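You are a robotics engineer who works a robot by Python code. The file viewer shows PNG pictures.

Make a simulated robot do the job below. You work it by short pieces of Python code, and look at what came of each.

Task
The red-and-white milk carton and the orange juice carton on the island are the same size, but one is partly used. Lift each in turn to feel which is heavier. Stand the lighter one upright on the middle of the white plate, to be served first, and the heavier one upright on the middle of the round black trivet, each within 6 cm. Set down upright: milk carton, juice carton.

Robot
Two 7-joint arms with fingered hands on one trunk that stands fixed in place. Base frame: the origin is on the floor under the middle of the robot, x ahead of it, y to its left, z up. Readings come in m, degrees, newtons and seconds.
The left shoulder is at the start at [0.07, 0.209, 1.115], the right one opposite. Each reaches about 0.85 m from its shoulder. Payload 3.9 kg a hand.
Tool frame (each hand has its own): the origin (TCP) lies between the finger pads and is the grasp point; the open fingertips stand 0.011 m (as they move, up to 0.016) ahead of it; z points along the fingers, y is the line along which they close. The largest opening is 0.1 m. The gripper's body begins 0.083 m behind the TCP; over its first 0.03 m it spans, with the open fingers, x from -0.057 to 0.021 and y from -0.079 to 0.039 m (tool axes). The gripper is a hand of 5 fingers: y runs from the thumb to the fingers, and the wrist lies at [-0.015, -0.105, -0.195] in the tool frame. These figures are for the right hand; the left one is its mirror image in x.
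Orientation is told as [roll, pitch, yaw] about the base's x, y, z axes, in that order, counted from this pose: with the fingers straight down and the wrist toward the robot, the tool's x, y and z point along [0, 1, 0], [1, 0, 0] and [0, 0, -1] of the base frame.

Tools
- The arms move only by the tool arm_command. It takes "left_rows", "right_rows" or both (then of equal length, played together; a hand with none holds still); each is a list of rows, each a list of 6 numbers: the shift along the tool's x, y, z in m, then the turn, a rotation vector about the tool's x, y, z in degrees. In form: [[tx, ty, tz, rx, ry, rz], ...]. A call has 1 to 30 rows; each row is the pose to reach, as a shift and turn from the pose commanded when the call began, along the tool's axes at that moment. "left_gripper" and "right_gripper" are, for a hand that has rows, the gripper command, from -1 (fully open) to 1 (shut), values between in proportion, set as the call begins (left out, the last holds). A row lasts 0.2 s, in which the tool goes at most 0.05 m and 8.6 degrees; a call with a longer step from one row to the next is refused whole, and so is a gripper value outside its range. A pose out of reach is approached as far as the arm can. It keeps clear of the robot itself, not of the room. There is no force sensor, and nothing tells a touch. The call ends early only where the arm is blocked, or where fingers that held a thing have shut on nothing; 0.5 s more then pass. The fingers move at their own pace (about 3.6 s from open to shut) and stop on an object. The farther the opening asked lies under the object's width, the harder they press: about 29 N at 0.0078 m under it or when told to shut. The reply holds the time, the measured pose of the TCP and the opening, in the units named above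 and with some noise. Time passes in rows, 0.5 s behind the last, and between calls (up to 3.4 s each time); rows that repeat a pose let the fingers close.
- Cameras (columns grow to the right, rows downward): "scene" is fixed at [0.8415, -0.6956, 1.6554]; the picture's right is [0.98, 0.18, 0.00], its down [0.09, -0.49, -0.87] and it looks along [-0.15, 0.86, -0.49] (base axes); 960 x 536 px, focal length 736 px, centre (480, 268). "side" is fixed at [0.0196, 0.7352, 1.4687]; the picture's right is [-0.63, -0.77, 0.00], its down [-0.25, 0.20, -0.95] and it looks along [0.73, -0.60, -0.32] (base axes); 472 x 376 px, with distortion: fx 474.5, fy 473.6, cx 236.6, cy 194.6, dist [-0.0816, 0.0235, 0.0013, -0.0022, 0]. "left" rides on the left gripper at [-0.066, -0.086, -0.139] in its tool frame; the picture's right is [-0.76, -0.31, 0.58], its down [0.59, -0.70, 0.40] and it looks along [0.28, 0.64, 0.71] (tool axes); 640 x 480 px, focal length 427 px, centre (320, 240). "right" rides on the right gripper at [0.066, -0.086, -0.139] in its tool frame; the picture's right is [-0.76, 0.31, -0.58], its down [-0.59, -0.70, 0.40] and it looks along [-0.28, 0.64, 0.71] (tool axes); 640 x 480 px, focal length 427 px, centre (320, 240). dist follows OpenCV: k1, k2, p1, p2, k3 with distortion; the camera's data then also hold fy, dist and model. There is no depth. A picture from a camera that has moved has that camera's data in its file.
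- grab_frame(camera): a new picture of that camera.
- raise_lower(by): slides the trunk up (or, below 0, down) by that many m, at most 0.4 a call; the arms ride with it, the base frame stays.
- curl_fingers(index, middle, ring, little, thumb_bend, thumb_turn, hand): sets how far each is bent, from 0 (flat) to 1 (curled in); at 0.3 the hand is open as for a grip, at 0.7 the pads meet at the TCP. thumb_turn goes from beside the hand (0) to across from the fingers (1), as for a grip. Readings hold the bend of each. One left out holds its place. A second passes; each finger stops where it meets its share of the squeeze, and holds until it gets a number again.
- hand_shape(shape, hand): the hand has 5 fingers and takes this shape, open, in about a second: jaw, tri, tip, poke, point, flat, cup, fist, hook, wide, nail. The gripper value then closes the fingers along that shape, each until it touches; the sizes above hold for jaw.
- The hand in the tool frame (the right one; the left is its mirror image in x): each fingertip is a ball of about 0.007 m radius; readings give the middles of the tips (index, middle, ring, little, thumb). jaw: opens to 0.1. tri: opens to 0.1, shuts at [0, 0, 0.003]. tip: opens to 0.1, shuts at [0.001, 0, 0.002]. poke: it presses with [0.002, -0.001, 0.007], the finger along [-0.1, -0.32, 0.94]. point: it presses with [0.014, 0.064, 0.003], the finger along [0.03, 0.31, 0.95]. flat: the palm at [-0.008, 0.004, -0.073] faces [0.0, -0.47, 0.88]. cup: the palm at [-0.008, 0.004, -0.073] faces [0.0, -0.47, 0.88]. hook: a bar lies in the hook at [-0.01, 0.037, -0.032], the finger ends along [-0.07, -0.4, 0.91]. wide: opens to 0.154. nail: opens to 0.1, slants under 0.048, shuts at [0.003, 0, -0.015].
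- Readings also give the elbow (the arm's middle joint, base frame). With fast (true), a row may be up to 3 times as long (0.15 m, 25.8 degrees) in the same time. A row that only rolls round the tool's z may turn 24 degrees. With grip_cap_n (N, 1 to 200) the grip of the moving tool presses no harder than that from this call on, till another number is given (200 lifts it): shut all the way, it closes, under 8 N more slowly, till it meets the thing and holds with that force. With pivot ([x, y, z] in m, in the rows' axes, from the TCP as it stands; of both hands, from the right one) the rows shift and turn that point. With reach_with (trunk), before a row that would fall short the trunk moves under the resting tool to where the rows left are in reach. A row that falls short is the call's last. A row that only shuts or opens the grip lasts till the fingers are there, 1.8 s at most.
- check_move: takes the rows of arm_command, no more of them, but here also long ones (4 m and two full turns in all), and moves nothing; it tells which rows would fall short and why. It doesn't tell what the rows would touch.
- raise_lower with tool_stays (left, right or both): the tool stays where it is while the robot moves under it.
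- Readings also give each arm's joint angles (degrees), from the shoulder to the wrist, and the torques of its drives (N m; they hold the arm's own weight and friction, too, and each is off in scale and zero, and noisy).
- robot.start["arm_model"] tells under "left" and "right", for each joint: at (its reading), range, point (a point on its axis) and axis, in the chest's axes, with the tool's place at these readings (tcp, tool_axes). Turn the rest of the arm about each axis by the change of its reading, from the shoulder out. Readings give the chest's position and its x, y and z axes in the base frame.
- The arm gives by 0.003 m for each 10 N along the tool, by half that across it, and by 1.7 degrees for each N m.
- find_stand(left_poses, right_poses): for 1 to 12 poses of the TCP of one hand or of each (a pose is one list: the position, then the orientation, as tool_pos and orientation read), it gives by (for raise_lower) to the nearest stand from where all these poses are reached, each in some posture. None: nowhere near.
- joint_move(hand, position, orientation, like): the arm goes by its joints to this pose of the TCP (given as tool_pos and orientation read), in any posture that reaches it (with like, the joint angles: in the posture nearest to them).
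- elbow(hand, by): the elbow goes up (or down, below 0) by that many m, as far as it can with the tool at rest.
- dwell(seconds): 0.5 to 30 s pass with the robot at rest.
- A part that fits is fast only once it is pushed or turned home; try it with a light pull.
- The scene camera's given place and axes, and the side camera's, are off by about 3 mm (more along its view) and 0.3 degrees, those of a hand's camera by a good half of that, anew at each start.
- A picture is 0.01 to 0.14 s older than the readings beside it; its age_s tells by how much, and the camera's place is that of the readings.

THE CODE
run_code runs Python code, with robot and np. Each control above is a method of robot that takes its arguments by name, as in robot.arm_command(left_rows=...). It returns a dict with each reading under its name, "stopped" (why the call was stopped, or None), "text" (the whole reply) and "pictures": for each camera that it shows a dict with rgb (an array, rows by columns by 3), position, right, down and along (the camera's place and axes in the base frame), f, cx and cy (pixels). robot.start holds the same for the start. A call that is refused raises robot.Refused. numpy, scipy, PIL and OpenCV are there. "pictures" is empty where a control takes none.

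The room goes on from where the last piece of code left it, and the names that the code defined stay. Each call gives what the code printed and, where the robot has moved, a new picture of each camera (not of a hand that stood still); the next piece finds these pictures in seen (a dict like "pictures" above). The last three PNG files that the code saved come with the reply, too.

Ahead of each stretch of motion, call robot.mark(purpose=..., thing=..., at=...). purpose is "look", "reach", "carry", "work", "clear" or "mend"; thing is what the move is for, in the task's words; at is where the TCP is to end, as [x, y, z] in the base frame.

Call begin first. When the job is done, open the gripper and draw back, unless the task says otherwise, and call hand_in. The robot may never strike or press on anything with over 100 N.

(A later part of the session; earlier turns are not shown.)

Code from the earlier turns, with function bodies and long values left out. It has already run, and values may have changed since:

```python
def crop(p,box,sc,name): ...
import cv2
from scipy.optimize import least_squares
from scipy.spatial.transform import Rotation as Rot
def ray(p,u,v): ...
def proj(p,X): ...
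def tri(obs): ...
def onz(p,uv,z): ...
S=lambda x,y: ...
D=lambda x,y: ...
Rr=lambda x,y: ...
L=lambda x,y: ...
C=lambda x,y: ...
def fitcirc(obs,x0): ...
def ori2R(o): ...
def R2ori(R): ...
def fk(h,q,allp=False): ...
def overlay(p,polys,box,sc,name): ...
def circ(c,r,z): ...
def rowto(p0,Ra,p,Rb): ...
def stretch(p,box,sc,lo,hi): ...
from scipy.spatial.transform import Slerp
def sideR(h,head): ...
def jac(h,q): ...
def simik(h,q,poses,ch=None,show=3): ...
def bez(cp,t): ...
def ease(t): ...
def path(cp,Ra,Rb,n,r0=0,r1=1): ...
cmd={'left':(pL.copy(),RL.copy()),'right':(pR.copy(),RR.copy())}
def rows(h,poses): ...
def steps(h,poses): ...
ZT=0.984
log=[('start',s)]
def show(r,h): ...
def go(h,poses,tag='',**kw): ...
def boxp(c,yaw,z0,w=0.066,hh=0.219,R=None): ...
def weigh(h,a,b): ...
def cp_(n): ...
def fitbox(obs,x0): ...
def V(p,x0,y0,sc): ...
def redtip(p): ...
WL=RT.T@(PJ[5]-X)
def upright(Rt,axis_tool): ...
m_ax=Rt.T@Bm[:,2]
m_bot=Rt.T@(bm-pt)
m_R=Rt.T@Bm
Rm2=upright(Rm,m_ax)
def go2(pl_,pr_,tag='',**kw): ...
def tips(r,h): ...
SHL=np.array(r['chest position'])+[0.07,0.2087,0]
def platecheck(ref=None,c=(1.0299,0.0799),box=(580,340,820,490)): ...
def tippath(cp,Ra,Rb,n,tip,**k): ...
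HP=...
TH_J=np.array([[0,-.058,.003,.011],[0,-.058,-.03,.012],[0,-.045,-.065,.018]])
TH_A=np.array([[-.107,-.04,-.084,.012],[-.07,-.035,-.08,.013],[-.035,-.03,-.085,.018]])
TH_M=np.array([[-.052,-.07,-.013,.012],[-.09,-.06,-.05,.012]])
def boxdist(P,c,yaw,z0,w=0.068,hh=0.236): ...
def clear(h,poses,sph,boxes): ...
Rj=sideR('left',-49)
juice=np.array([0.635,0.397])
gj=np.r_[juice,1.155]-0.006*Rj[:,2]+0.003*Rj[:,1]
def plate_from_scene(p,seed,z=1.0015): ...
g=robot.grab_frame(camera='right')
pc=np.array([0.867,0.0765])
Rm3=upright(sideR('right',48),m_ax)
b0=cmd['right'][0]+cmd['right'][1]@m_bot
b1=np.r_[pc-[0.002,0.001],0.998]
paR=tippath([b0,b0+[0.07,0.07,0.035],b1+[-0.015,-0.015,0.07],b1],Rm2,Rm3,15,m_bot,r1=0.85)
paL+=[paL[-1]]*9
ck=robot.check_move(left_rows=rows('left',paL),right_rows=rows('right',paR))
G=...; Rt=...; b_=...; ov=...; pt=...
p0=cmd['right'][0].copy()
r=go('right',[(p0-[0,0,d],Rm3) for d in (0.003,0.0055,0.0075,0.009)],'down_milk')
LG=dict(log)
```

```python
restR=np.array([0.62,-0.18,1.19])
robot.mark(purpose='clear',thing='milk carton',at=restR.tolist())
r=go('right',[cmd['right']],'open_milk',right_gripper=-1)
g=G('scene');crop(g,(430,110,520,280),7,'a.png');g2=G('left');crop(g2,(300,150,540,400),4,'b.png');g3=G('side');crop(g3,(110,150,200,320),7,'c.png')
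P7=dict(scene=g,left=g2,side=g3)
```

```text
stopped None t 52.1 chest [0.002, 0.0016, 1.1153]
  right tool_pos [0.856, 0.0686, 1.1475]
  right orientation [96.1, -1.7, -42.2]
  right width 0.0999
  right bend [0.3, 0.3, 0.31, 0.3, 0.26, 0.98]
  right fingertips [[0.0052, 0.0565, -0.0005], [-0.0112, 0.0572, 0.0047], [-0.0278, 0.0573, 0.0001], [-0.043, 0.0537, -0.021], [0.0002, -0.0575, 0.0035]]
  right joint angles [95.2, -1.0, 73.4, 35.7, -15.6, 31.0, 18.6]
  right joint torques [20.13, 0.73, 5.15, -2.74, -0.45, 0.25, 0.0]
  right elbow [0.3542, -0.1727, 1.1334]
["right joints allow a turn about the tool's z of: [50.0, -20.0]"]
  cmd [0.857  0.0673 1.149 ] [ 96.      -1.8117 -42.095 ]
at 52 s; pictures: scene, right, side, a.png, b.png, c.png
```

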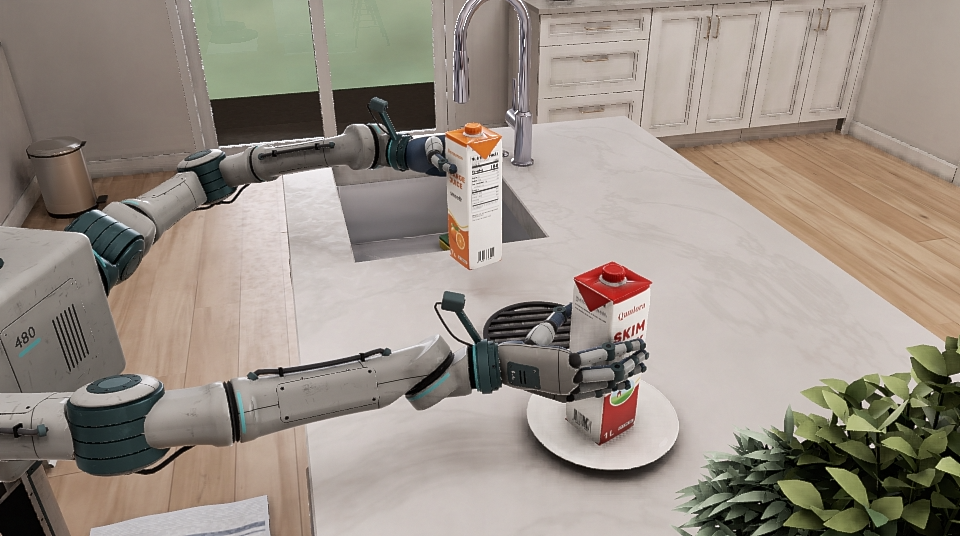

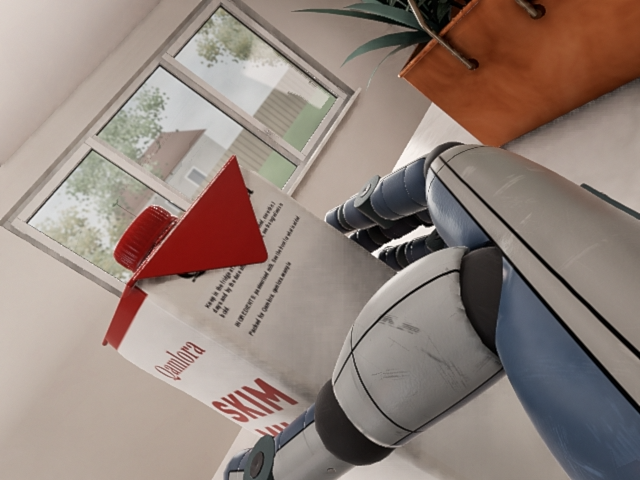

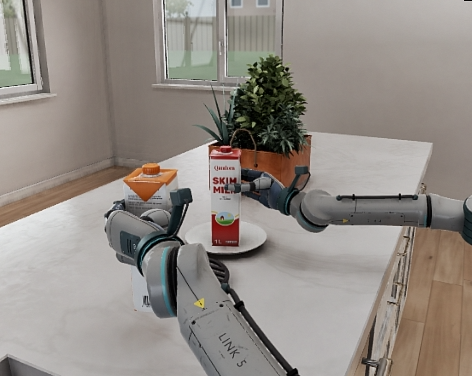

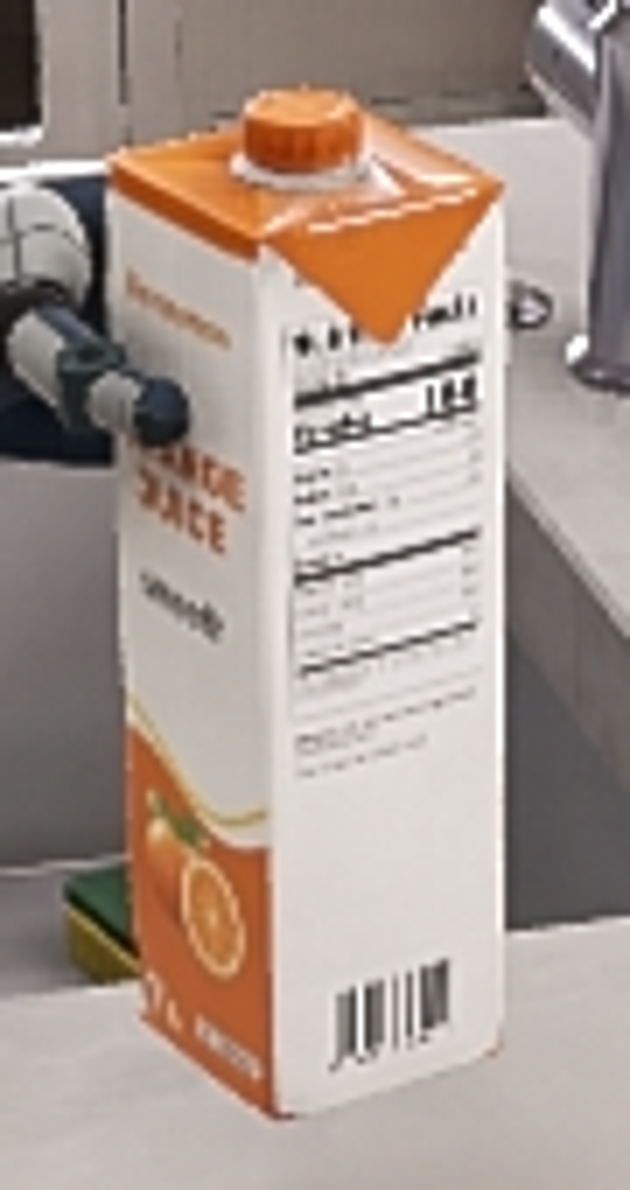

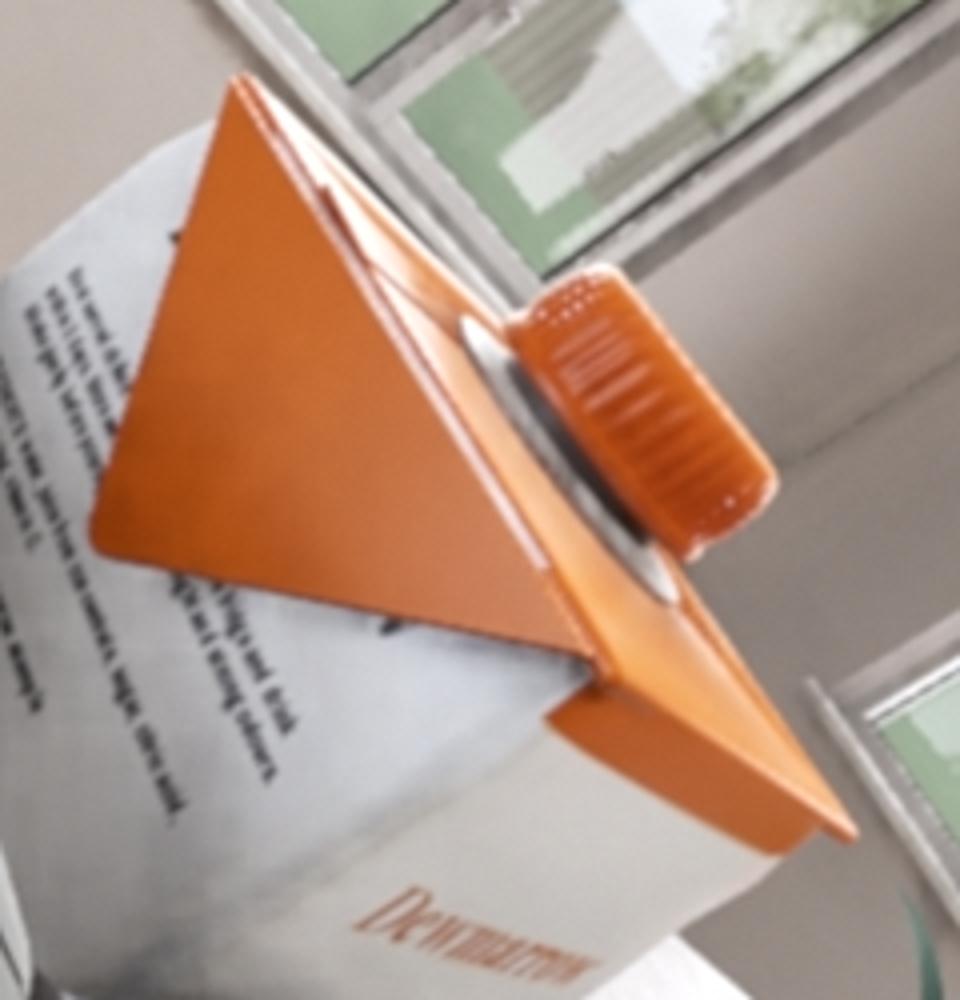

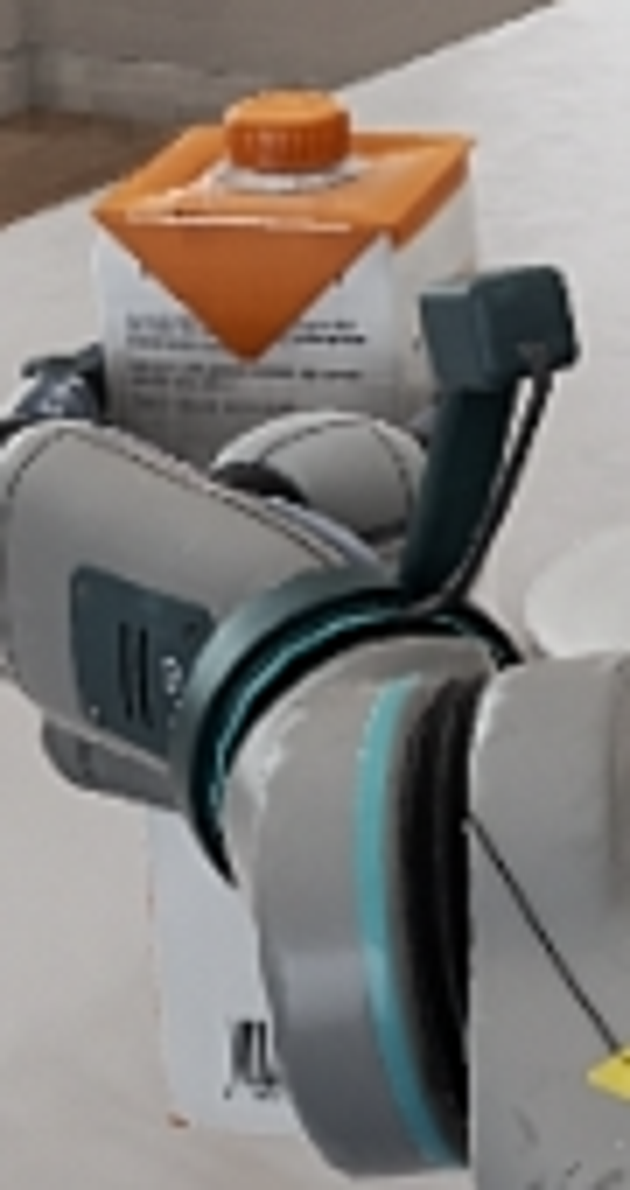

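```python
a,c,b=V(P7['scene'],430,110,7),V(P7['left'],300,150,4),V(P7['side'],110,150,7)
bj,Bj=fitbox([('cap',a(305,108)),('t-+',a(106,158)),('t--',a(262,238)),('t+-',a(504,184)),('b-+',a(140,1020)),('b--',a(278,1120)),('b+-',a(500,1052)),
 ('cap',b(287,108)),('t++',b(94,212)),('t--',b(474,140)),('t+-',b(195,128)),('b++',b(168,1122)),
 ('t++',c(238,74)),('t-+',c(604,680)),('t--',c(858,836))],[.635,.397,1.05,0,0,41])
pt=np.array(r['left_tool_pos']);Rt=ori2R(r['left_orientation'])
j_ax=Rt.T@Bj[:,2];j_bot=Rt.T@(bj-pt);j_R=Rt.T@Bj;print(j_bot,j_ax)
# trivet top: inner bar ends seen from several views are hard; use ring top fit
tc=np.array([0.7648,0.2625])
Rj2=upright(sideR('left',-42),j_ax)
b0=cmd['left'][0]+cmd['left'][1]@j_bot;b1=np.r_[tc,1.012]
paL=tippath([b0,b0+[0.06,-0.06,0.012],b1+[-0.005,0.005,0.05],b1],Rj,Rj2,12,j_bot,r1=0.85);paL=[cmd['left']]*2+paL
p0=cmd['right'][0];zb=np.r_[Rm3[:2,2],0];zb/=np.linalg.norm(zb)
paR=path([p0,p0-0.09*zb,p0-0.18*zb+[0,0,0.02],restR],Rm3,sideR('right',62),14,0.3,1)
print(steps('left',paL),steps('right',paR))
clear('right',paR,np.r_[HP,TH_J],[(pc,-42,0.989)])
simik('left',r['left_joint angles'],paL);simik('right',r['right_joint angles'],paR)
print(robot.check_move(left_rows=rows('left',paL),right_rows=rows('right',paR))['text'])
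```

```text
pose [ 0.6401  0.3945  1.0482 -0.8557 -0.1313 43.1405] res mm [1.8 0.2 0.2 1.8 2.2 0.  2.2 1.  1.8 1.7 1.5 1.8 1.4 0.9 2.7]
[ 0.1721 -0.0015  0.0121] [-0.9998 -0.0029 -0.0183]
(np.float64(0.02355766576725737), np.float64(0.8627901810319346)) (np.float64(0.03180502376070211), np.float64(1.9437394390948382))
[[ 66  67  68  70  73  78  85  92  99 107 114 121 127 131]
 [  7  12  20  36  58  81 107 135 164 193 223 250 275 294]]
0 [0.6333 0.4035 1.221 ] [150.  90.  45.  98. -68. -17.  79.] elb [0.099 0.497 1.121] wr [0.426 0.482 1.206] 0.0001
3 [0.6551 0.3813 1.2248] [149.  84.  42.  97. -83. -12.  96.] elb [0.116 0.493 1.148] wr [0.446 0.456 1.21 ] 0.0001
6 [0.7018 0.3322 1.2277] [ 130.   73.   59.   94. -131.  -14.  149.] elb [0.164 0.477 1.172] wr [0.49  0.398 1.215] 0.0001
9 [0.7418 0.2892 1.2163] [ 116.   64.   71.   90. -147.  -22.  168.] elb [0.21  0.456 1.171] wr [0.527 0.346 1.204] 0.0001
12 [0.7583 0.2712 1.1916] [ 105.   62.   81.   88. -153.  -26.  172.] elb [0.23  0.448 1.151] wr [0.543 0.324 1.18 ] 0.0001
13 [0.7595 0.27   1.1843] [ 101.   62.   84.   88. -155.  -26.  172.] elb [0.231 0.448 1.144] wr [0.544 0.322 1.173] 0.0001
0 [0.8492 0.0586 1.1491] [ 97.   3.  73.  42. -16.  34.  18.] elb [ 0.359 -0.196  1.139] wr [ 0.643 -0.014  1.111] 0.0001
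3 [0.8125 0.018  1.1522] [101.  18.  71.  66. -18.  43.  15.] elb [ 0.35  -0.27   1.161] wr [ 0.606 -0.055  1.114] 0.0001
6 [ 0.7597 -0.039   1.1616] [107.  36.  69.  87. -18.  42.  13.] elb [ 0.314 -0.354  1.178] wr [ 0.558 -0.125  1.129] 0.0001
9 [ 0.6956 -0.1052  1.1752] [115.  55.  66. 104. -13.  32.  11.] elb [ 0.246 -0.43   1.181] wr [ 0.501 -0.21   1.151] 0.0001
12 [ 0.6348 -0.1656  1.1873] [129.  72.  57. 115.   1.  17.   2.] elb [ 0.169 -0.475  1.172] wr [ 0.448 -0.285  1.171] 0.0001
13 [ 0.62 -0.18  1.19] [136.  76.  50. 117.   8.  14.  -4.] elb [ 0.149 -0.482  1.168] wr [ 0.436 -0.303  1.175] 0.0001
every row is in reach
left fingertips at the last pose, as now bent (base frame): [[0.787, 0.293, 1.188], [0.787, 0.294, 1.171], [0.784, 0.296, 1.154], [0.778, 0.315, 1.141], [0.736, 0.237, 1.182]]
right fingertips at the last pose, as now bent (base frame): [[0.669, -0.206, 1.194], [0.672, -0.203, 1.177], [0.67, -0.207, 1.16], [0.657, -0.224, 1.144], [0.57, -0.15, 1.189]]
at 52 s; pictures: scene, side
```

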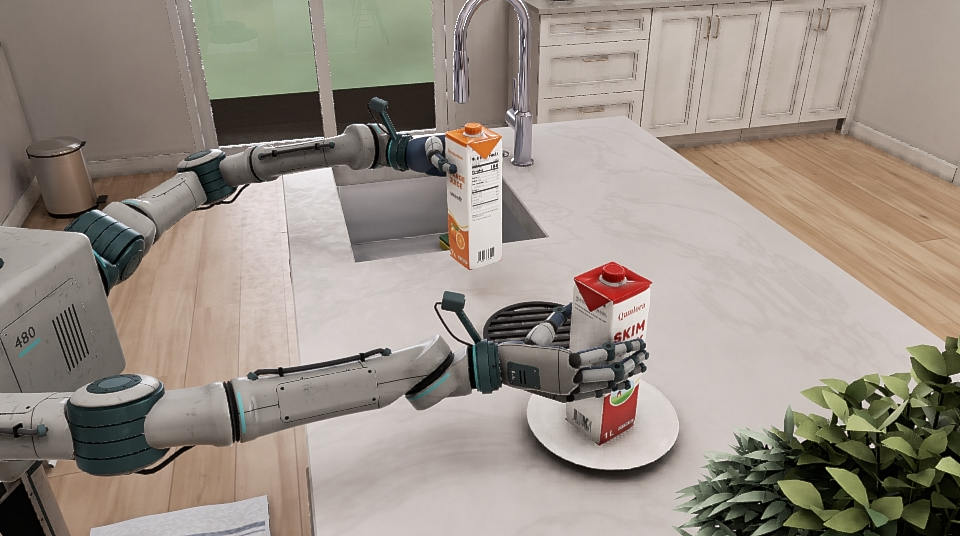

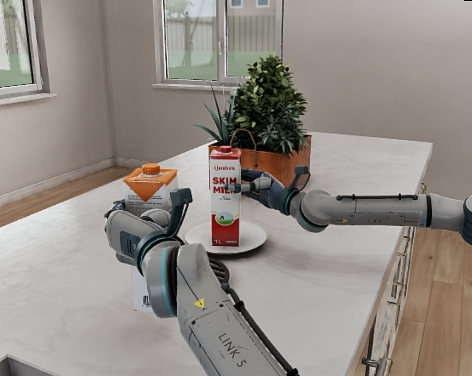

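```python
Rj2=upright(sideR('left',-49),j_ax)
paL=tippath([b0,b0+[0.06,-0.06,0.008],b1+[-0.005,0.005,0.045],b1],Rj,Rj2,14,j_bot,r1=0.85)
simik('left',r['left_joint angles'],paL)
ck=robot.check_move(left_rows=rows('left',paL+[(paL[-1][0]-[0,0,0.014],Rj2)]),right_rows=rows('right',paR+paR[-1:]));print(ck['text'])
if 'every row is in reach' in ck['text']:
    robot.mark(purpose='carry',thing='juice carton',at=(paL[-1][0]-[0,0,0.01]).tolist())
    r=go2(paL,paR,'over_trivet')
    pt=np.array(r['left_tool_pos']);Rt=ori2R(r['left_orientation']);b_=pt+Rt@j_bot;print('bottom',b_,Rt@j_ax)
    ov=boxp(b_,0,b_[2],R=Rt@j_R)+[circ(tc,0.088,1.002)]
    overlay(G('scene'),ov,(460,170,700,480),4,'a.png')
```

```text
0 [0.6412 0.3956 1.222 ] [149.  88.  44.  97. -69. -15.  81.] elb [0.105 0.496 1.131] wr [0.434 0.474 1.207] 0.0001
3 [0.6768 0.3592 1.225 ] [150.  75.  36.  94. -85.  -5. 100.] elb [0.136 0.483 1.18 ] wr [0.469 0.437 1.211] 0.0001
6 [0.7178 0.3162 1.2226] [ 125.   69.   62.   90. -122.   -9.  138.] elb [0.182 0.469 1.175] wr [0.51  0.394 1.21 ] 0.0001
9 [0.7477 0.2842 1.2096] [ 112.   64.   75.   85. -135.  -12.  149.] elb [0.216 0.454 1.164] wr [0.54  0.363 1.198] 0.0001
12 [0.7595 0.2716 1.1899] [ 104.   62.   82.   84. -142.  -13.  154.] elb [0.23  0.448 1.149] wr [0.552 0.35  1.179] 0.0001
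13 [0.7604 0.2706 1.1843] [ 102.   62.   83.   84. -144.  -13.  155.] elb [0.231 0.448 1.145] wr [0.553 0.349 1.173] 0.0001
every row is in reach
left fingertips at the last pose, as now bent (base frame): [[0.79, 0.291, 1.174], [0.79, 0.291, 1.157], [0.788, 0.293, 1.14], [0.784, 0.313, 1.127], [0.733, 0.241, 1.168]]
right fingertips at the last pose, as now bent (base frame): [[0.669, -0.206, 1.194], [0.672, -0.203, 1.177], [0.67, -0.207, 1.16], [0.657, -0.224, 1.144], [0.57, -0.15, 1.189]]
stopped None t 55.4 chest [0.0023, 0.0013, 1.115]
  left tool_pos [0.7613, 0.2706, 1.1843]
  left orientation [-88.8, 0.1, 41.1]
  left width 0.0538
  left bend [0.47, 0.47, 0.48, 0.4, 0.47, 1.0]
  left fingertips [[-0.0052, 0.0341, 0.0039], [0.0124, 0.0354, 0.0043], [0.029, 0.036, 0.0001], [0.043, 0.0448, -0.0162], [-0.0004, -0.0407, 0.0038]]
  left joint angles [97.9, 61.7, 88.8, 84.0, -139.7, -14.6, 149.2]
  left joint torques [23.57, -0.93, 16.26, -0.12, -0.25, 1.68, 0.34]
  left elbow [0.2323, 0.4469, 1.1373]
stopped None t 55.4 chest [0.0023, 0.0013, 1.115]
  right tool_pos [0.6199, -0.1803, 1.1884]
  right orientation [89.9, 0.2, -28.0]
  right width 0.0999
  right bend [0.3, 0.3, 0.31, 0.3, 0.26, 0.98]
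  right fingertips [[0.0052, 0.0565, -0.0005], [-0.0112, 0.0572, 0.0047], [-0.0278, 0.0573, 0.0001], [-0.043, 0.0537, -0.021], [0.0002, -0.0575, 0.0035]]
  right joint angles [135.2, 76.4, 51.1, 116.9, 10.2, 13.9, -6.1]
  right joint torques [10.66, -5.6, 9.46, -1.82, -0.16, -0.25, -0.01]
  right elbow [0.1469, -0.4844, 1.1641]
["left joints allow a turn about the tool's z of: [90.0, -90.0]", "right joints allow a turn about the tool's z of: [0.0, 0.0]"]
cmd [0.7604 0.2706 1.1843] [ 0.62 -0.18  1.19]
bottom [0.7655 0.263  1.012 ] [ 0.0009 -0.0027  1.    ]
at 55 s; pictures: scene, right, left, side, a.png
```

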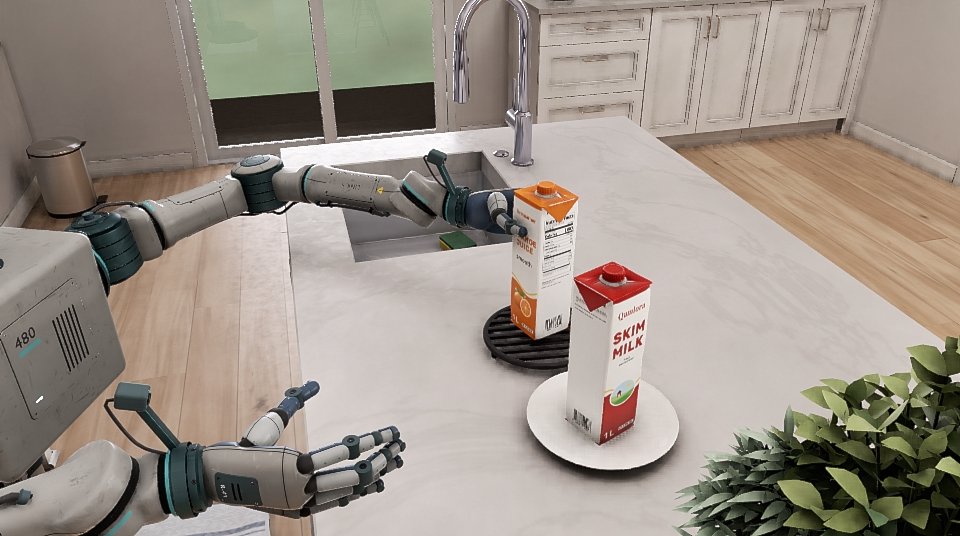

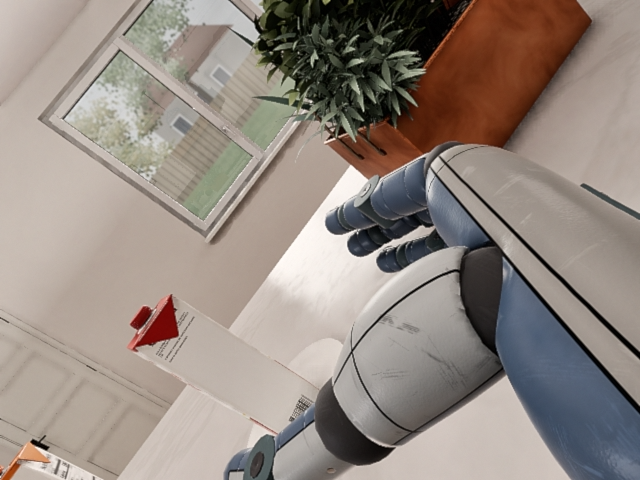

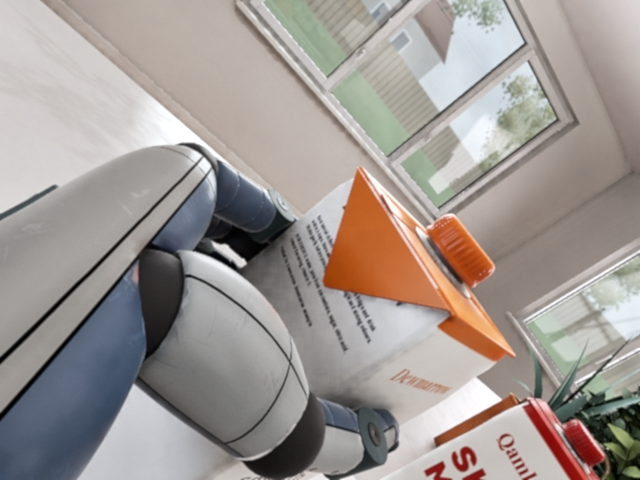

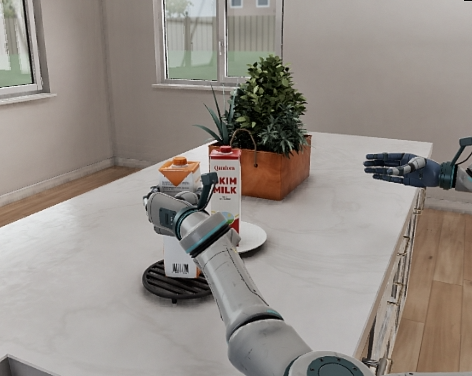

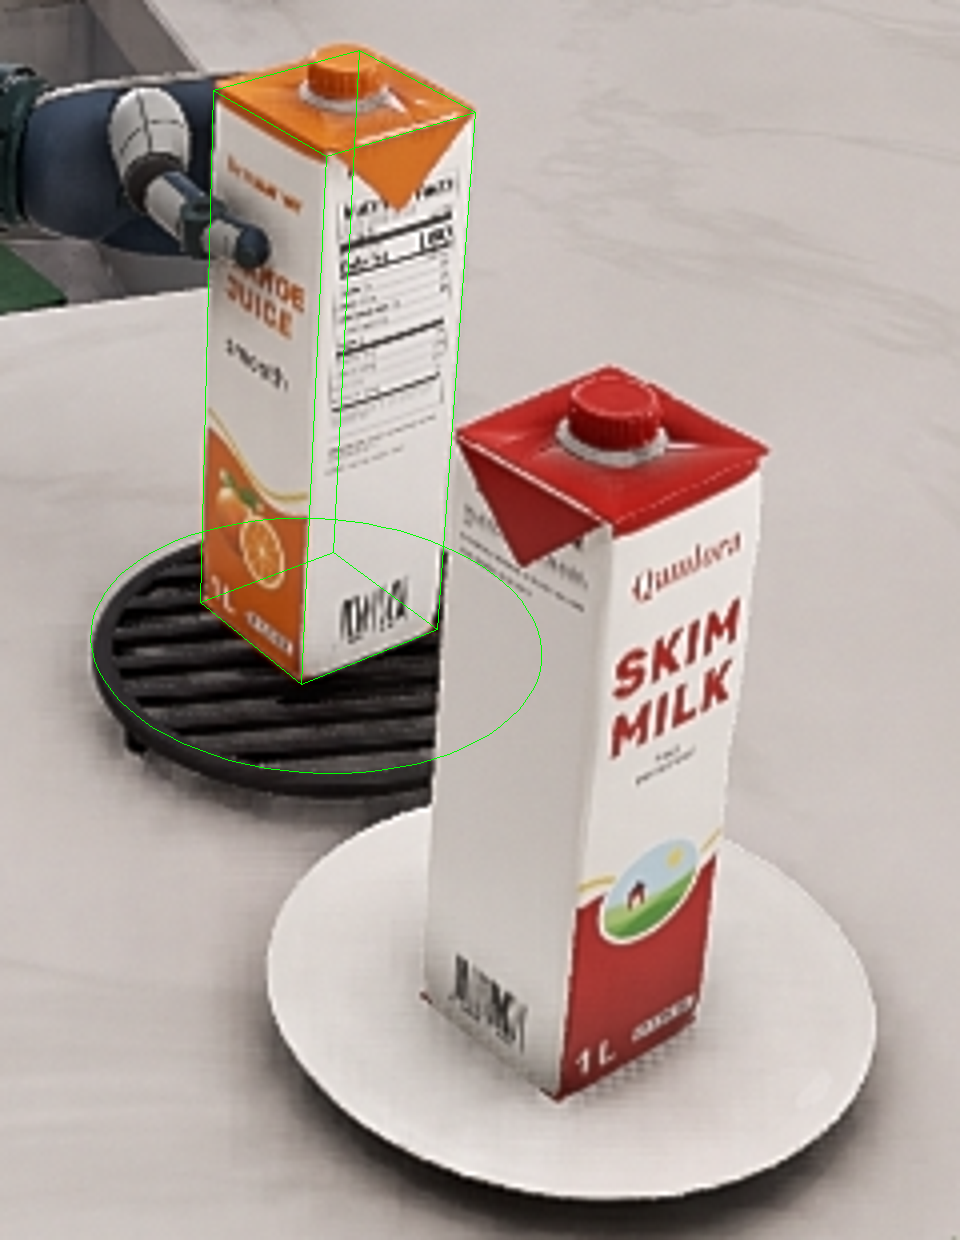

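```python
p0=cmd['left'][0].copy()
r=go('left',[(p0-[0,0,d],Rj2) for d in (0.004,0.0075,0.010,0.012,0.013)],'down_juice')
LG=dict(log);weigh('left',LG['over_trivet'],LG['down_juice'])
print('bottom',np.array(r['left_tool_pos'])+ori2R(r['left_orientation'])@j_bot)
```

```text
stopped None t 56.5 chest [0.0004, 0.0009, 1.1155]
  left tool_pos [0.7593, 0.2709, 1.1725]
  left orientation [-89.1, 0.1, 41.0]
  left width 0.0538
  left bend [0.47, 0.47, 0.48, 0.4, 0.47, 0.99]
  left fingertips [[-0.0061, 0.0354, 0.0039], [0.0106, 0.035, 0.0037], [0.0285, 0.0362, 0.0009], [0.043, 0.0448, -0.0162], [-0.0004, -0.0407, 0.0038]]
  left joint angles [91.0, 62.0, 95.9, 84.5, -141.0, -14.9, 147.2]
  left joint torques [20.3, 0.64, 14.75, 0.86, -0.32, 1.47, 0.29]
  left elbow [0.2324, 0.4511, 1.1257]
["left joints allow a turn about the tool's z of: [90.0, -100.0]"]
  cmd [0.7604 0.2706 1.1713] [-88.9503   0.1661  41.0015]
Nm/kg [ 6.7585 -0.0105  5.685   0.0602 -0.0669  1.1608  0.3283] 
delta [-3.27  1.57 -1.51  0.98 -0.07 -0.21 -0.05] 
per joint [  -0.4838 -149.2436   -0.2656   16.285     1.0465   -0.1809   -0.1523] 
mass -0.38884439674078475
bottom [0.7641 0.2626 1.0002]
at 56 s; pictures: scene, left, side
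```

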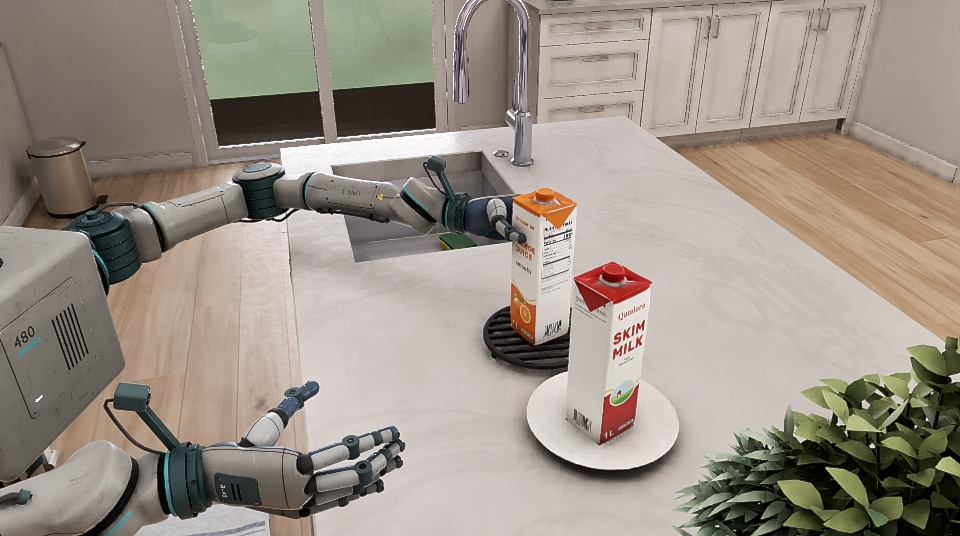

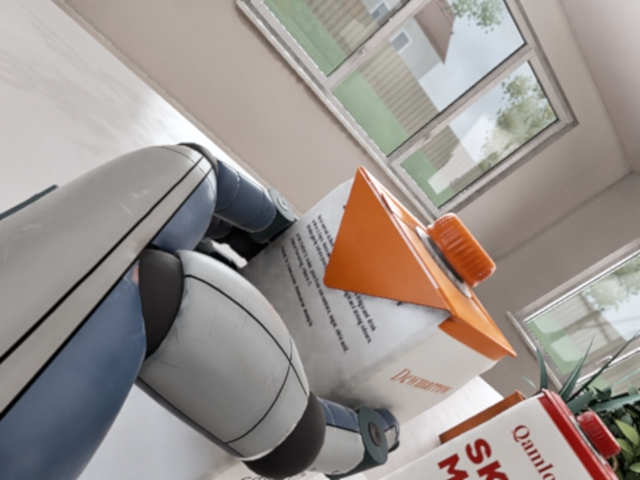

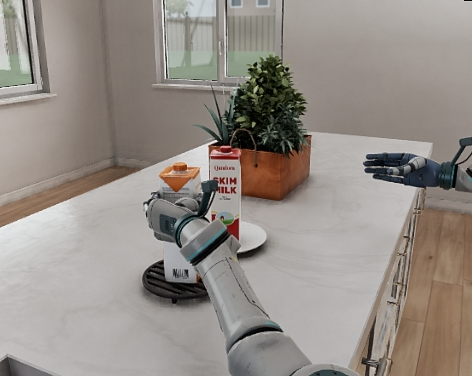

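```python
p1=cmd['left'][0]-[0,0,0.002]
r=go('left',[(p1,Rj2)],'down_juice2')
LG=dict(log);weigh('left',LG['over_trivet'],LG['down_juice2'])
backL=p1-0.085*Rj[:,2]
robot.mark(purpose='clear',thing='juice carton',at=backL.tolist())
r=go('left',[(p1,Rj2)],'open_juice',left_gripper=-1)
```

```text
stopped None t 57.1 chest [0.0, 0.0008, 1.1155]
  left tool_pos [0.7595, 0.2714, 1.1722]
  left orientation [-89.3, -0.1, 40.9]
  left width 0.054
  left bend [0.47, 0.47, 0.48, 0.4, 0.47, 0.99]
  left fingertips [[-0.0061, 0.0354, 0.0039], [0.0106, 0.035, 0.0037], [0.0285, 0.0362, 0.0009], [0.043, 0.0448, -0.0162], [-0.0004, -0.0407, 0.0038]]
  left joint angles [90.1, 62.1, 96.9, 84.8, -142.2, -15.0, 147.9]
  left joint torques [17.69, 0.46, 11.47, 0.83, -0.07, 1.07, 0.14]
  left elbow [0.2321, 0.4489, 1.1164]
["left joints allow a turn about the tool's z of: [90.0, -100.0]"]
  cmd [0.7604 0.2706 1.1693] [-88.9503   0.1661  41.0015]
Nm/kg [ 6.7508 -0.0011  5.6867  0.1007 -0.0732  1.1377  0.3286] 
delta [-5.88  1.39 -4.79  0.95  0.18 -0.61 -0.2 ] 
per joint [   -0.871  -1314.6965    -0.8423     9.4321    -2.4597    -0.5362    -0.6086] 
mass -0.8522997164382605
stopped None t 59.0 chest [0.0006, -0.0, 1.1155]
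  left tool_pos [0.7615, 0.271, 1.1689]
  left orientation [-89.1, 0.2, 41.1]
  left width 0.0983
  left bend [0.3, 0.3, 0.3, 0.31, 0.27, 0.98]
  left fingertips [[-0.0057, 0.0557, -0.0002], [0.0112, 0.0571, 0.0038], [0.0277, 0.0583, -0.0004], [0.0429, 0.0531, -0.0215], [0.001, -0.0579, 0.002]]
  left joint angles [90.0, 61.7, 96.5, 84.0, -141.8, -14.6, 147.6]
  left joint torques [15.74, 0.15, 10.1, 0.67, -0.31, 0.48, -0.08]
  left elbow [0.2338, 0.4467, 1.1182]
["left joints allow a turn about the tool's z of: [90.0, -100.0]"]
  cmd [0.7604 0.2706 1.1693] [-88.9503   0.1661  41.0015]
at 59 s; pictures: scene, left, side
```

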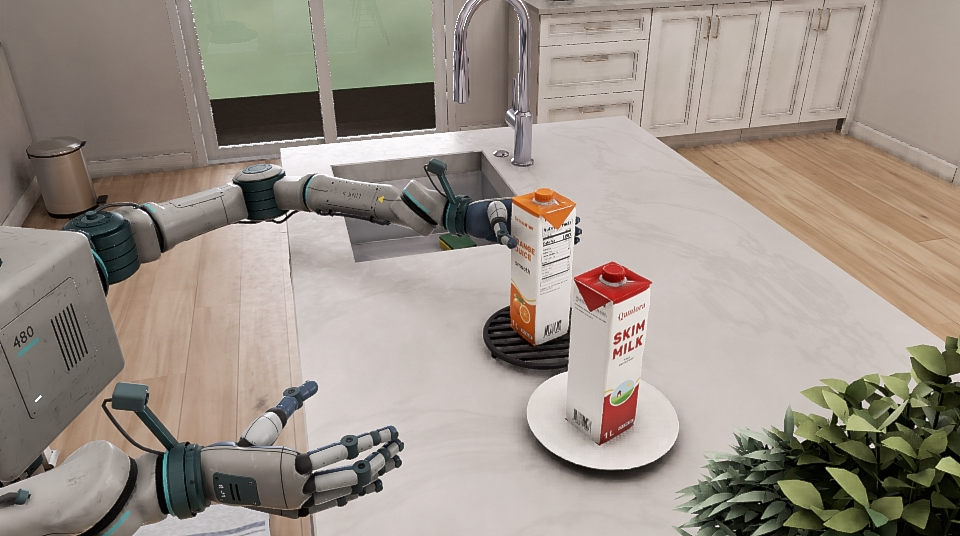

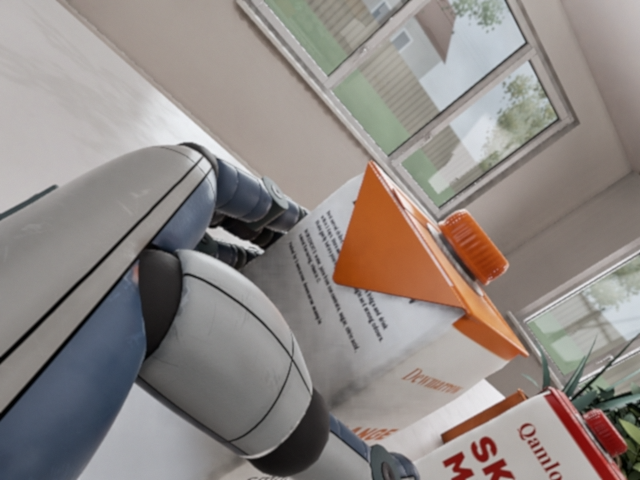

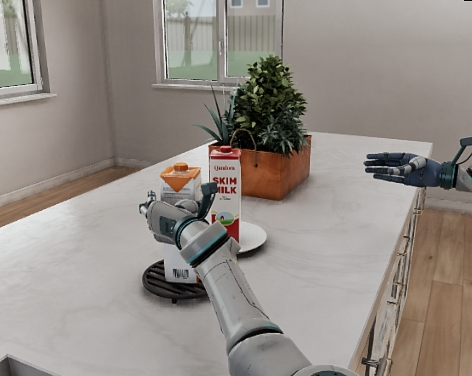

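```python
r=robot.curl_fingers(hand='left',index=0.3,middle=0.17,ring=0.315,little=0.15,thumb_bend=0.0,thumb_turn=0.0)
log.append(('curl2',r));show(r,'left')
ft=np.array(r['left_fingertips']);pushpt=(ft[0]+ft[2])/2
Rq=ori2R([0,-31.5,0]);print((ft-pushpt)@Rq.T, Rq@(WL-pushpt))
```

```text
stopped None t 60.3 chest [0.0005, -0.0, 1.1155]
  left tool_pos [0.7614, 0.271, 1.1689]
  left orientation [-89.1, 0.2, 41.1]
  left width 0.116
  left bend [0.3, 0.17, 0.31, 0.14, 0.02, 0.71]
  left fingertips [[-0.0057, 0.0557, -0.0002], [0.0108, 0.0783, -0.0033], [0.0278, 0.0555, -0.0002], [0.0478, 0.064, -0.0281], [-0.0515, -0.0668, -0.0118]]
  left joint angles [90.0, 61.7, 96.5, 84.0, -141.8, -14.6, 147.6]
  left joint torques [15.68, 0.58, 9.99, 0.62, -0.32, 0.52, -0.13]
  left elbow [0.2325, 0.4494, 1.1186]
[[ 0.0001 -0.0168  0.0001]
 [ 0.0177 -0.0002  0.0145]
 [-0.0001  0.0168 -0.0001]
 [-0.0074  0.0368  0.0282]
 [-0.1104 -0.0625 -0.0541]] [-0.2389  0.004   0.082 ]
at 60 s; pictures: scene, left, side
```

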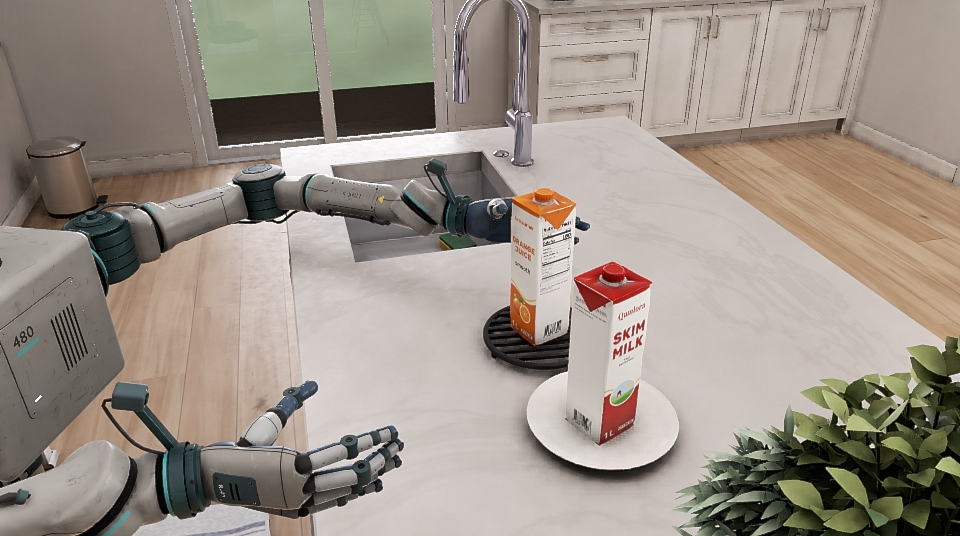

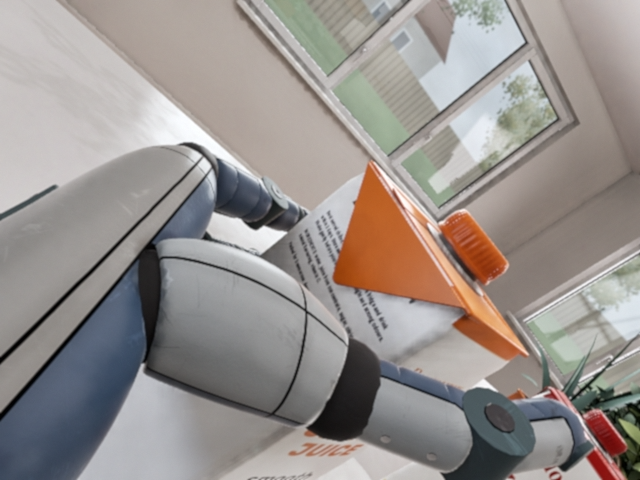

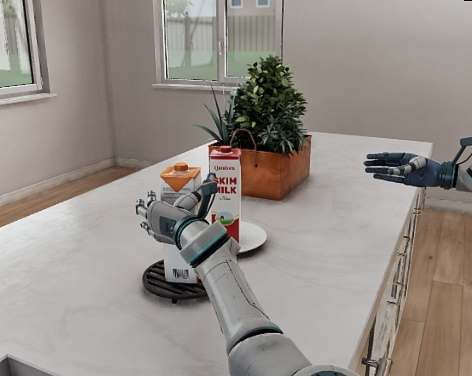

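```python
from scipy.interpolate import CubicSpline
def spl(wps,Ra,Rb,n,tip,r0=0,r1=1):
    wps=np.array(wps);u=np.r_[0,np.cumsum(np.linalg.norm(np.diff(wps,axis=0),axis=1))];cs=CubicSpline(u/u[-1],wps,bc_type='natural')
    sl=Slerp([0,1],Rot.from_matrix([Ra,Rb]));out=[]
    for i in range(1,n+1):
        R=sl(ease(np.clip((i/n-r0)/(r1-r0),0,1))).as_matrix();out.append((cs(ease(i/n))-R@tip,R))
    return out
t0=cmd['left'][0]+cmd['left'][1]@pushpt;zb=Rj[:,2]
Rq=ori2R([0,-31.5,0.5])
tpre=np.array([0.742,0.0755,1.004])
pa=spl([t0,t0-0.035*zb,t0-0.07*zb+[-0.025,-0.003,0],[0.655,0.31,1.155],[0.645,0.20,1.13],[0.69,0.10,1.06],tpre],Rj2,Rq,22,pushpt,0.2,0.95)
print(steps('left',pa));print(np.array([p+R@pushpt for p,R in pa]).round(3).T)
obs=[(tc,43,1.0),(pc,-42,0.989)]
clear('left',pa,np.r_[HP,TH_A],obs);clear('left',pa,TH_M,obs)
tend=np.array([0.917,0.078,1.0015])
push=tippath([tpre,tend],Rq,Rq,10,pushpt)
clear('left',push,np.r_[HP,TH_A],obs[:1])
simik('left',r['left_joint angles'],pa+push)
print(np.linalg.norm(push[-1][0]+Rq@WL-SHL))
print(robot.check_move(left_rows=rows('left',pa+push[1::2]))['text'])
```

```text
(np.float64(0.029376564025815594), np.float64(6.7819960016745275))
[[0.794 0.784 0.77  0.751 0.73  0.706 0.682 0.662 0.648 0.641 0.64  0.643 0.648 0.655 0.664 0.673 0.685 0.697 0.71  0.722 0.733 0.742]
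 [0.317 0.329 0.342 0.352 0.357 0.353 0.34  0.32  0.295 0.268 0.24  0.212 0.185 0.16  0.138 0.119 0.105 0.094 0.087 0.082 0.078 0.076]
 [1.158 1.158 1.158 1.158 1.158 1.158 1.157 1.156 1.153 1.149 1.143 1.134 1.124 1.111 1.097 1.082 1.066 1.051 1.037 1.024 1.013 1.004]]
[[114 114 114 114 116 120 124 129 133 134 132 127 119 108  95  82  69  55  40  28  16   7]
 [  5  16  20  31  45  58  65  64  58  51  50  58  68  79  88  94  96  95  93  93  93  93]
 [192 207 223 240 255 264 268 267 260 246 227 205 182 162 143 126 110  95  81  68  57  48]]
[[226 226 226 226 224 219 213 205 194 181 165 147 126 104  81  57  34  13  -7 -24 -37 -47]
 [ 20  24  37  57  79 102 125 149 170 188 204 219 233 245 253 256 256 252 246 241 238 237]
 [196 212 231 251 270 283 290 294 293 288 281 273 266 259 253 246 237 227 216 206 198 192]]
[[ 7  7  7  6  6  6  5  5  5  5]
 [90 89 90 93 91 91 92 94 95 93]]
0 [0.7525 0.2807 1.1693] [  92.   64.   95.   86. -140.  -14.  146.] elb [0.223 0.455 1.121] wr [0.545 0.359 1.158] 0.0001
3 [0.7097 0.3154 1.1693] [  95.   74.   90.   94. -135.  -12.  142.] elb [0.177 0.478 1.125] wr [0.502 0.394 1.158] 0.0001
6 [0.6401 0.3026 1.1627] [ 101.   86.   87.  110. -128.  -19.  131.] elb [0.117 0.494 1.122] wr [0.434 0.385 1.168] 0.0001
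9 [0.5978 0.2317 1.1442] [ 103.   87.   88.  125. -130.  -36.  129.] elb [0.115 0.495 1.124] wr [0.394 0.313 1.179] 0.0001
12 [0.6039 0.1529 1.1081] [ 103.   73.   87.  126. -131.  -56.  128.] elb [0.182 0.475 1.139] wr [0.404 0.222 1.175] 0.0001
15 [0.6277 0.0956 1.058 ] [ 103.   56.   82.  119. -132.  -69.  122.] elb [0.253 0.43  1.152] wr [0.432 0.143 1.151] 0.0001
18 [0.6633 0.072  1.0092] [ 101.   43.   78.  109. -133.  -73.  114.] elb [0.297 0.385 1.153] wr [0.47  0.096 1.116] 0.0001
21 [0.6948 0.064  0.9748] [  99.   36.   75.   99. -136.  -71.  110.] elb [0.319 0.355 1.146] wr [0.503 0.077 1.086] 0.0001
24 [0.7399 0.0647 0.9741] [  98.   31.   75.   87. -136.  -63.  105.] elb [0.332 0.331 1.144] wr [0.548 0.078 1.085] 0.0001
27 [0.804  0.0656 0.9732] [  96.   21.   74.   66. -135.  -51.   95.] elb [0.349 0.285 1.137] wr [0.612 0.079 1.084] 0.0001
30 [0.8586 0.0664 0.9724] [  93.    7.   74.   38. -127.  -37.   78.] elb [0.36  0.218 1.12 ] wr [0.667 0.08  1.084] 0.0001
31 [0.8698 0.0665 0.9723] [  91.    2.   75.   27. -122.  -33.   69.] elb [0.36  0.191 1.112] wr [0.678 0.08  1.083] 0.0001
0.6212816782674958
every row is in reach
left fingertips at the last pose, as now bent (base frame): [[0.918, 0.061, 1.0], [0.935, 0.078, 1.015], [0.918, 0.095, 1.001], [0.91, 0.115, 1.029], [0.808, 0.015, 0.947]]
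at 60 s; pictures: scene, side
```

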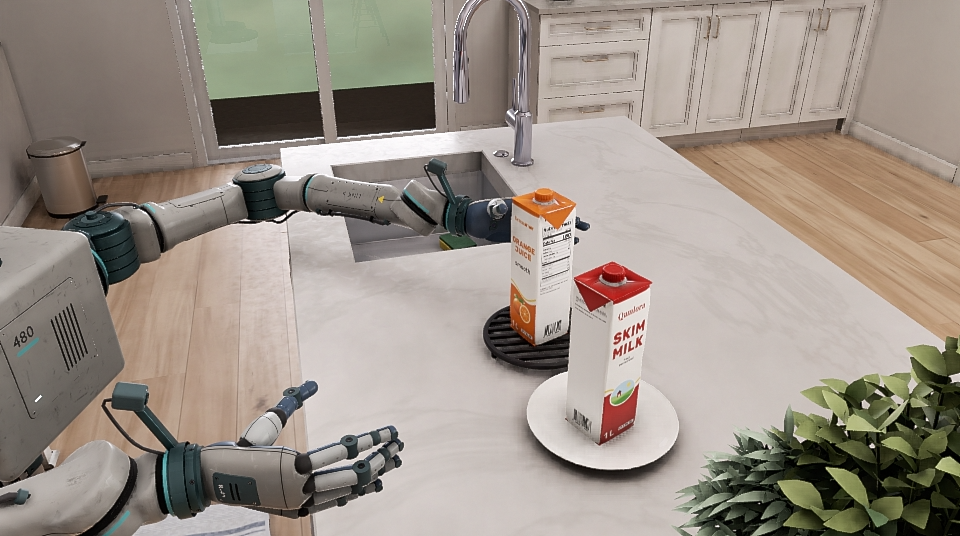

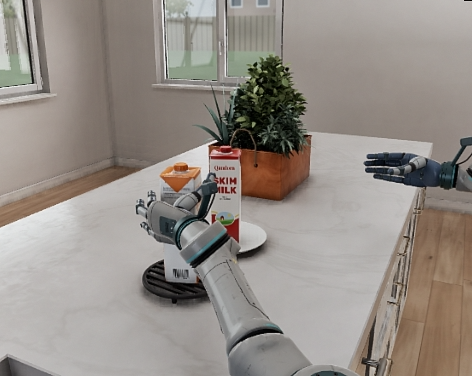

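```python
robot.mark(purpose='reach',thing='white plate',at=pa[-1][0].tolist())
r=go('left',pa,'pre_push');tp=tips(r,'left');print(tp)
g=G('scene');overlay(g,[t[None] for t in tp]+[circ(pc,0.1,1.0015)],(440,330,700,490),5,'a.png')
```

```text
stopped None t 65.2 chest [-0.0, -0.001, 1.1152]
  left tool_pos [0.6968, 0.0638, 0.9742]
  left orientation [0.2, -31.4, 0.6]
  left width 0.1481
  left bend [0.3, 0.17, 0.31, 0.14, 0.12, 0.08]
  left fingertips [[-0.0057, 0.0557, -0.0002], [0.0108, 0.0783, -0.0033], [0.0278, 0.0555, -0.0002], [0.048, 0.0639, -0.0294], [-0.1069, -0.0403, -0.0852]]
  left joint angles [97.8, 35.8, 76.1, 98.3, -136.2, -71.0, 109.1]
  left joint torques [17.06, 0.56, 9.71, -0.34, -0.87, -0.2, 0.02]
  left elbow [0.3177, 0.3539, 1.1406]
["left joints allow a turn about the tool's z of: [50.0, -60.0]"]
  cmd [0.6948 0.064  0.9748] [  0.  -31.5   0.5]
[[ 0.7443  0.0586  1.0034]
 [ 0.7618  0.0753  1.0178]
 [ 0.7437  0.0921  1.0034]
 [ 0.7354  0.1121  1.0327]
 [ 0.6193 -0.0442  1.0256]]
at 65 s; pictures: scene, left, side, a.png
```

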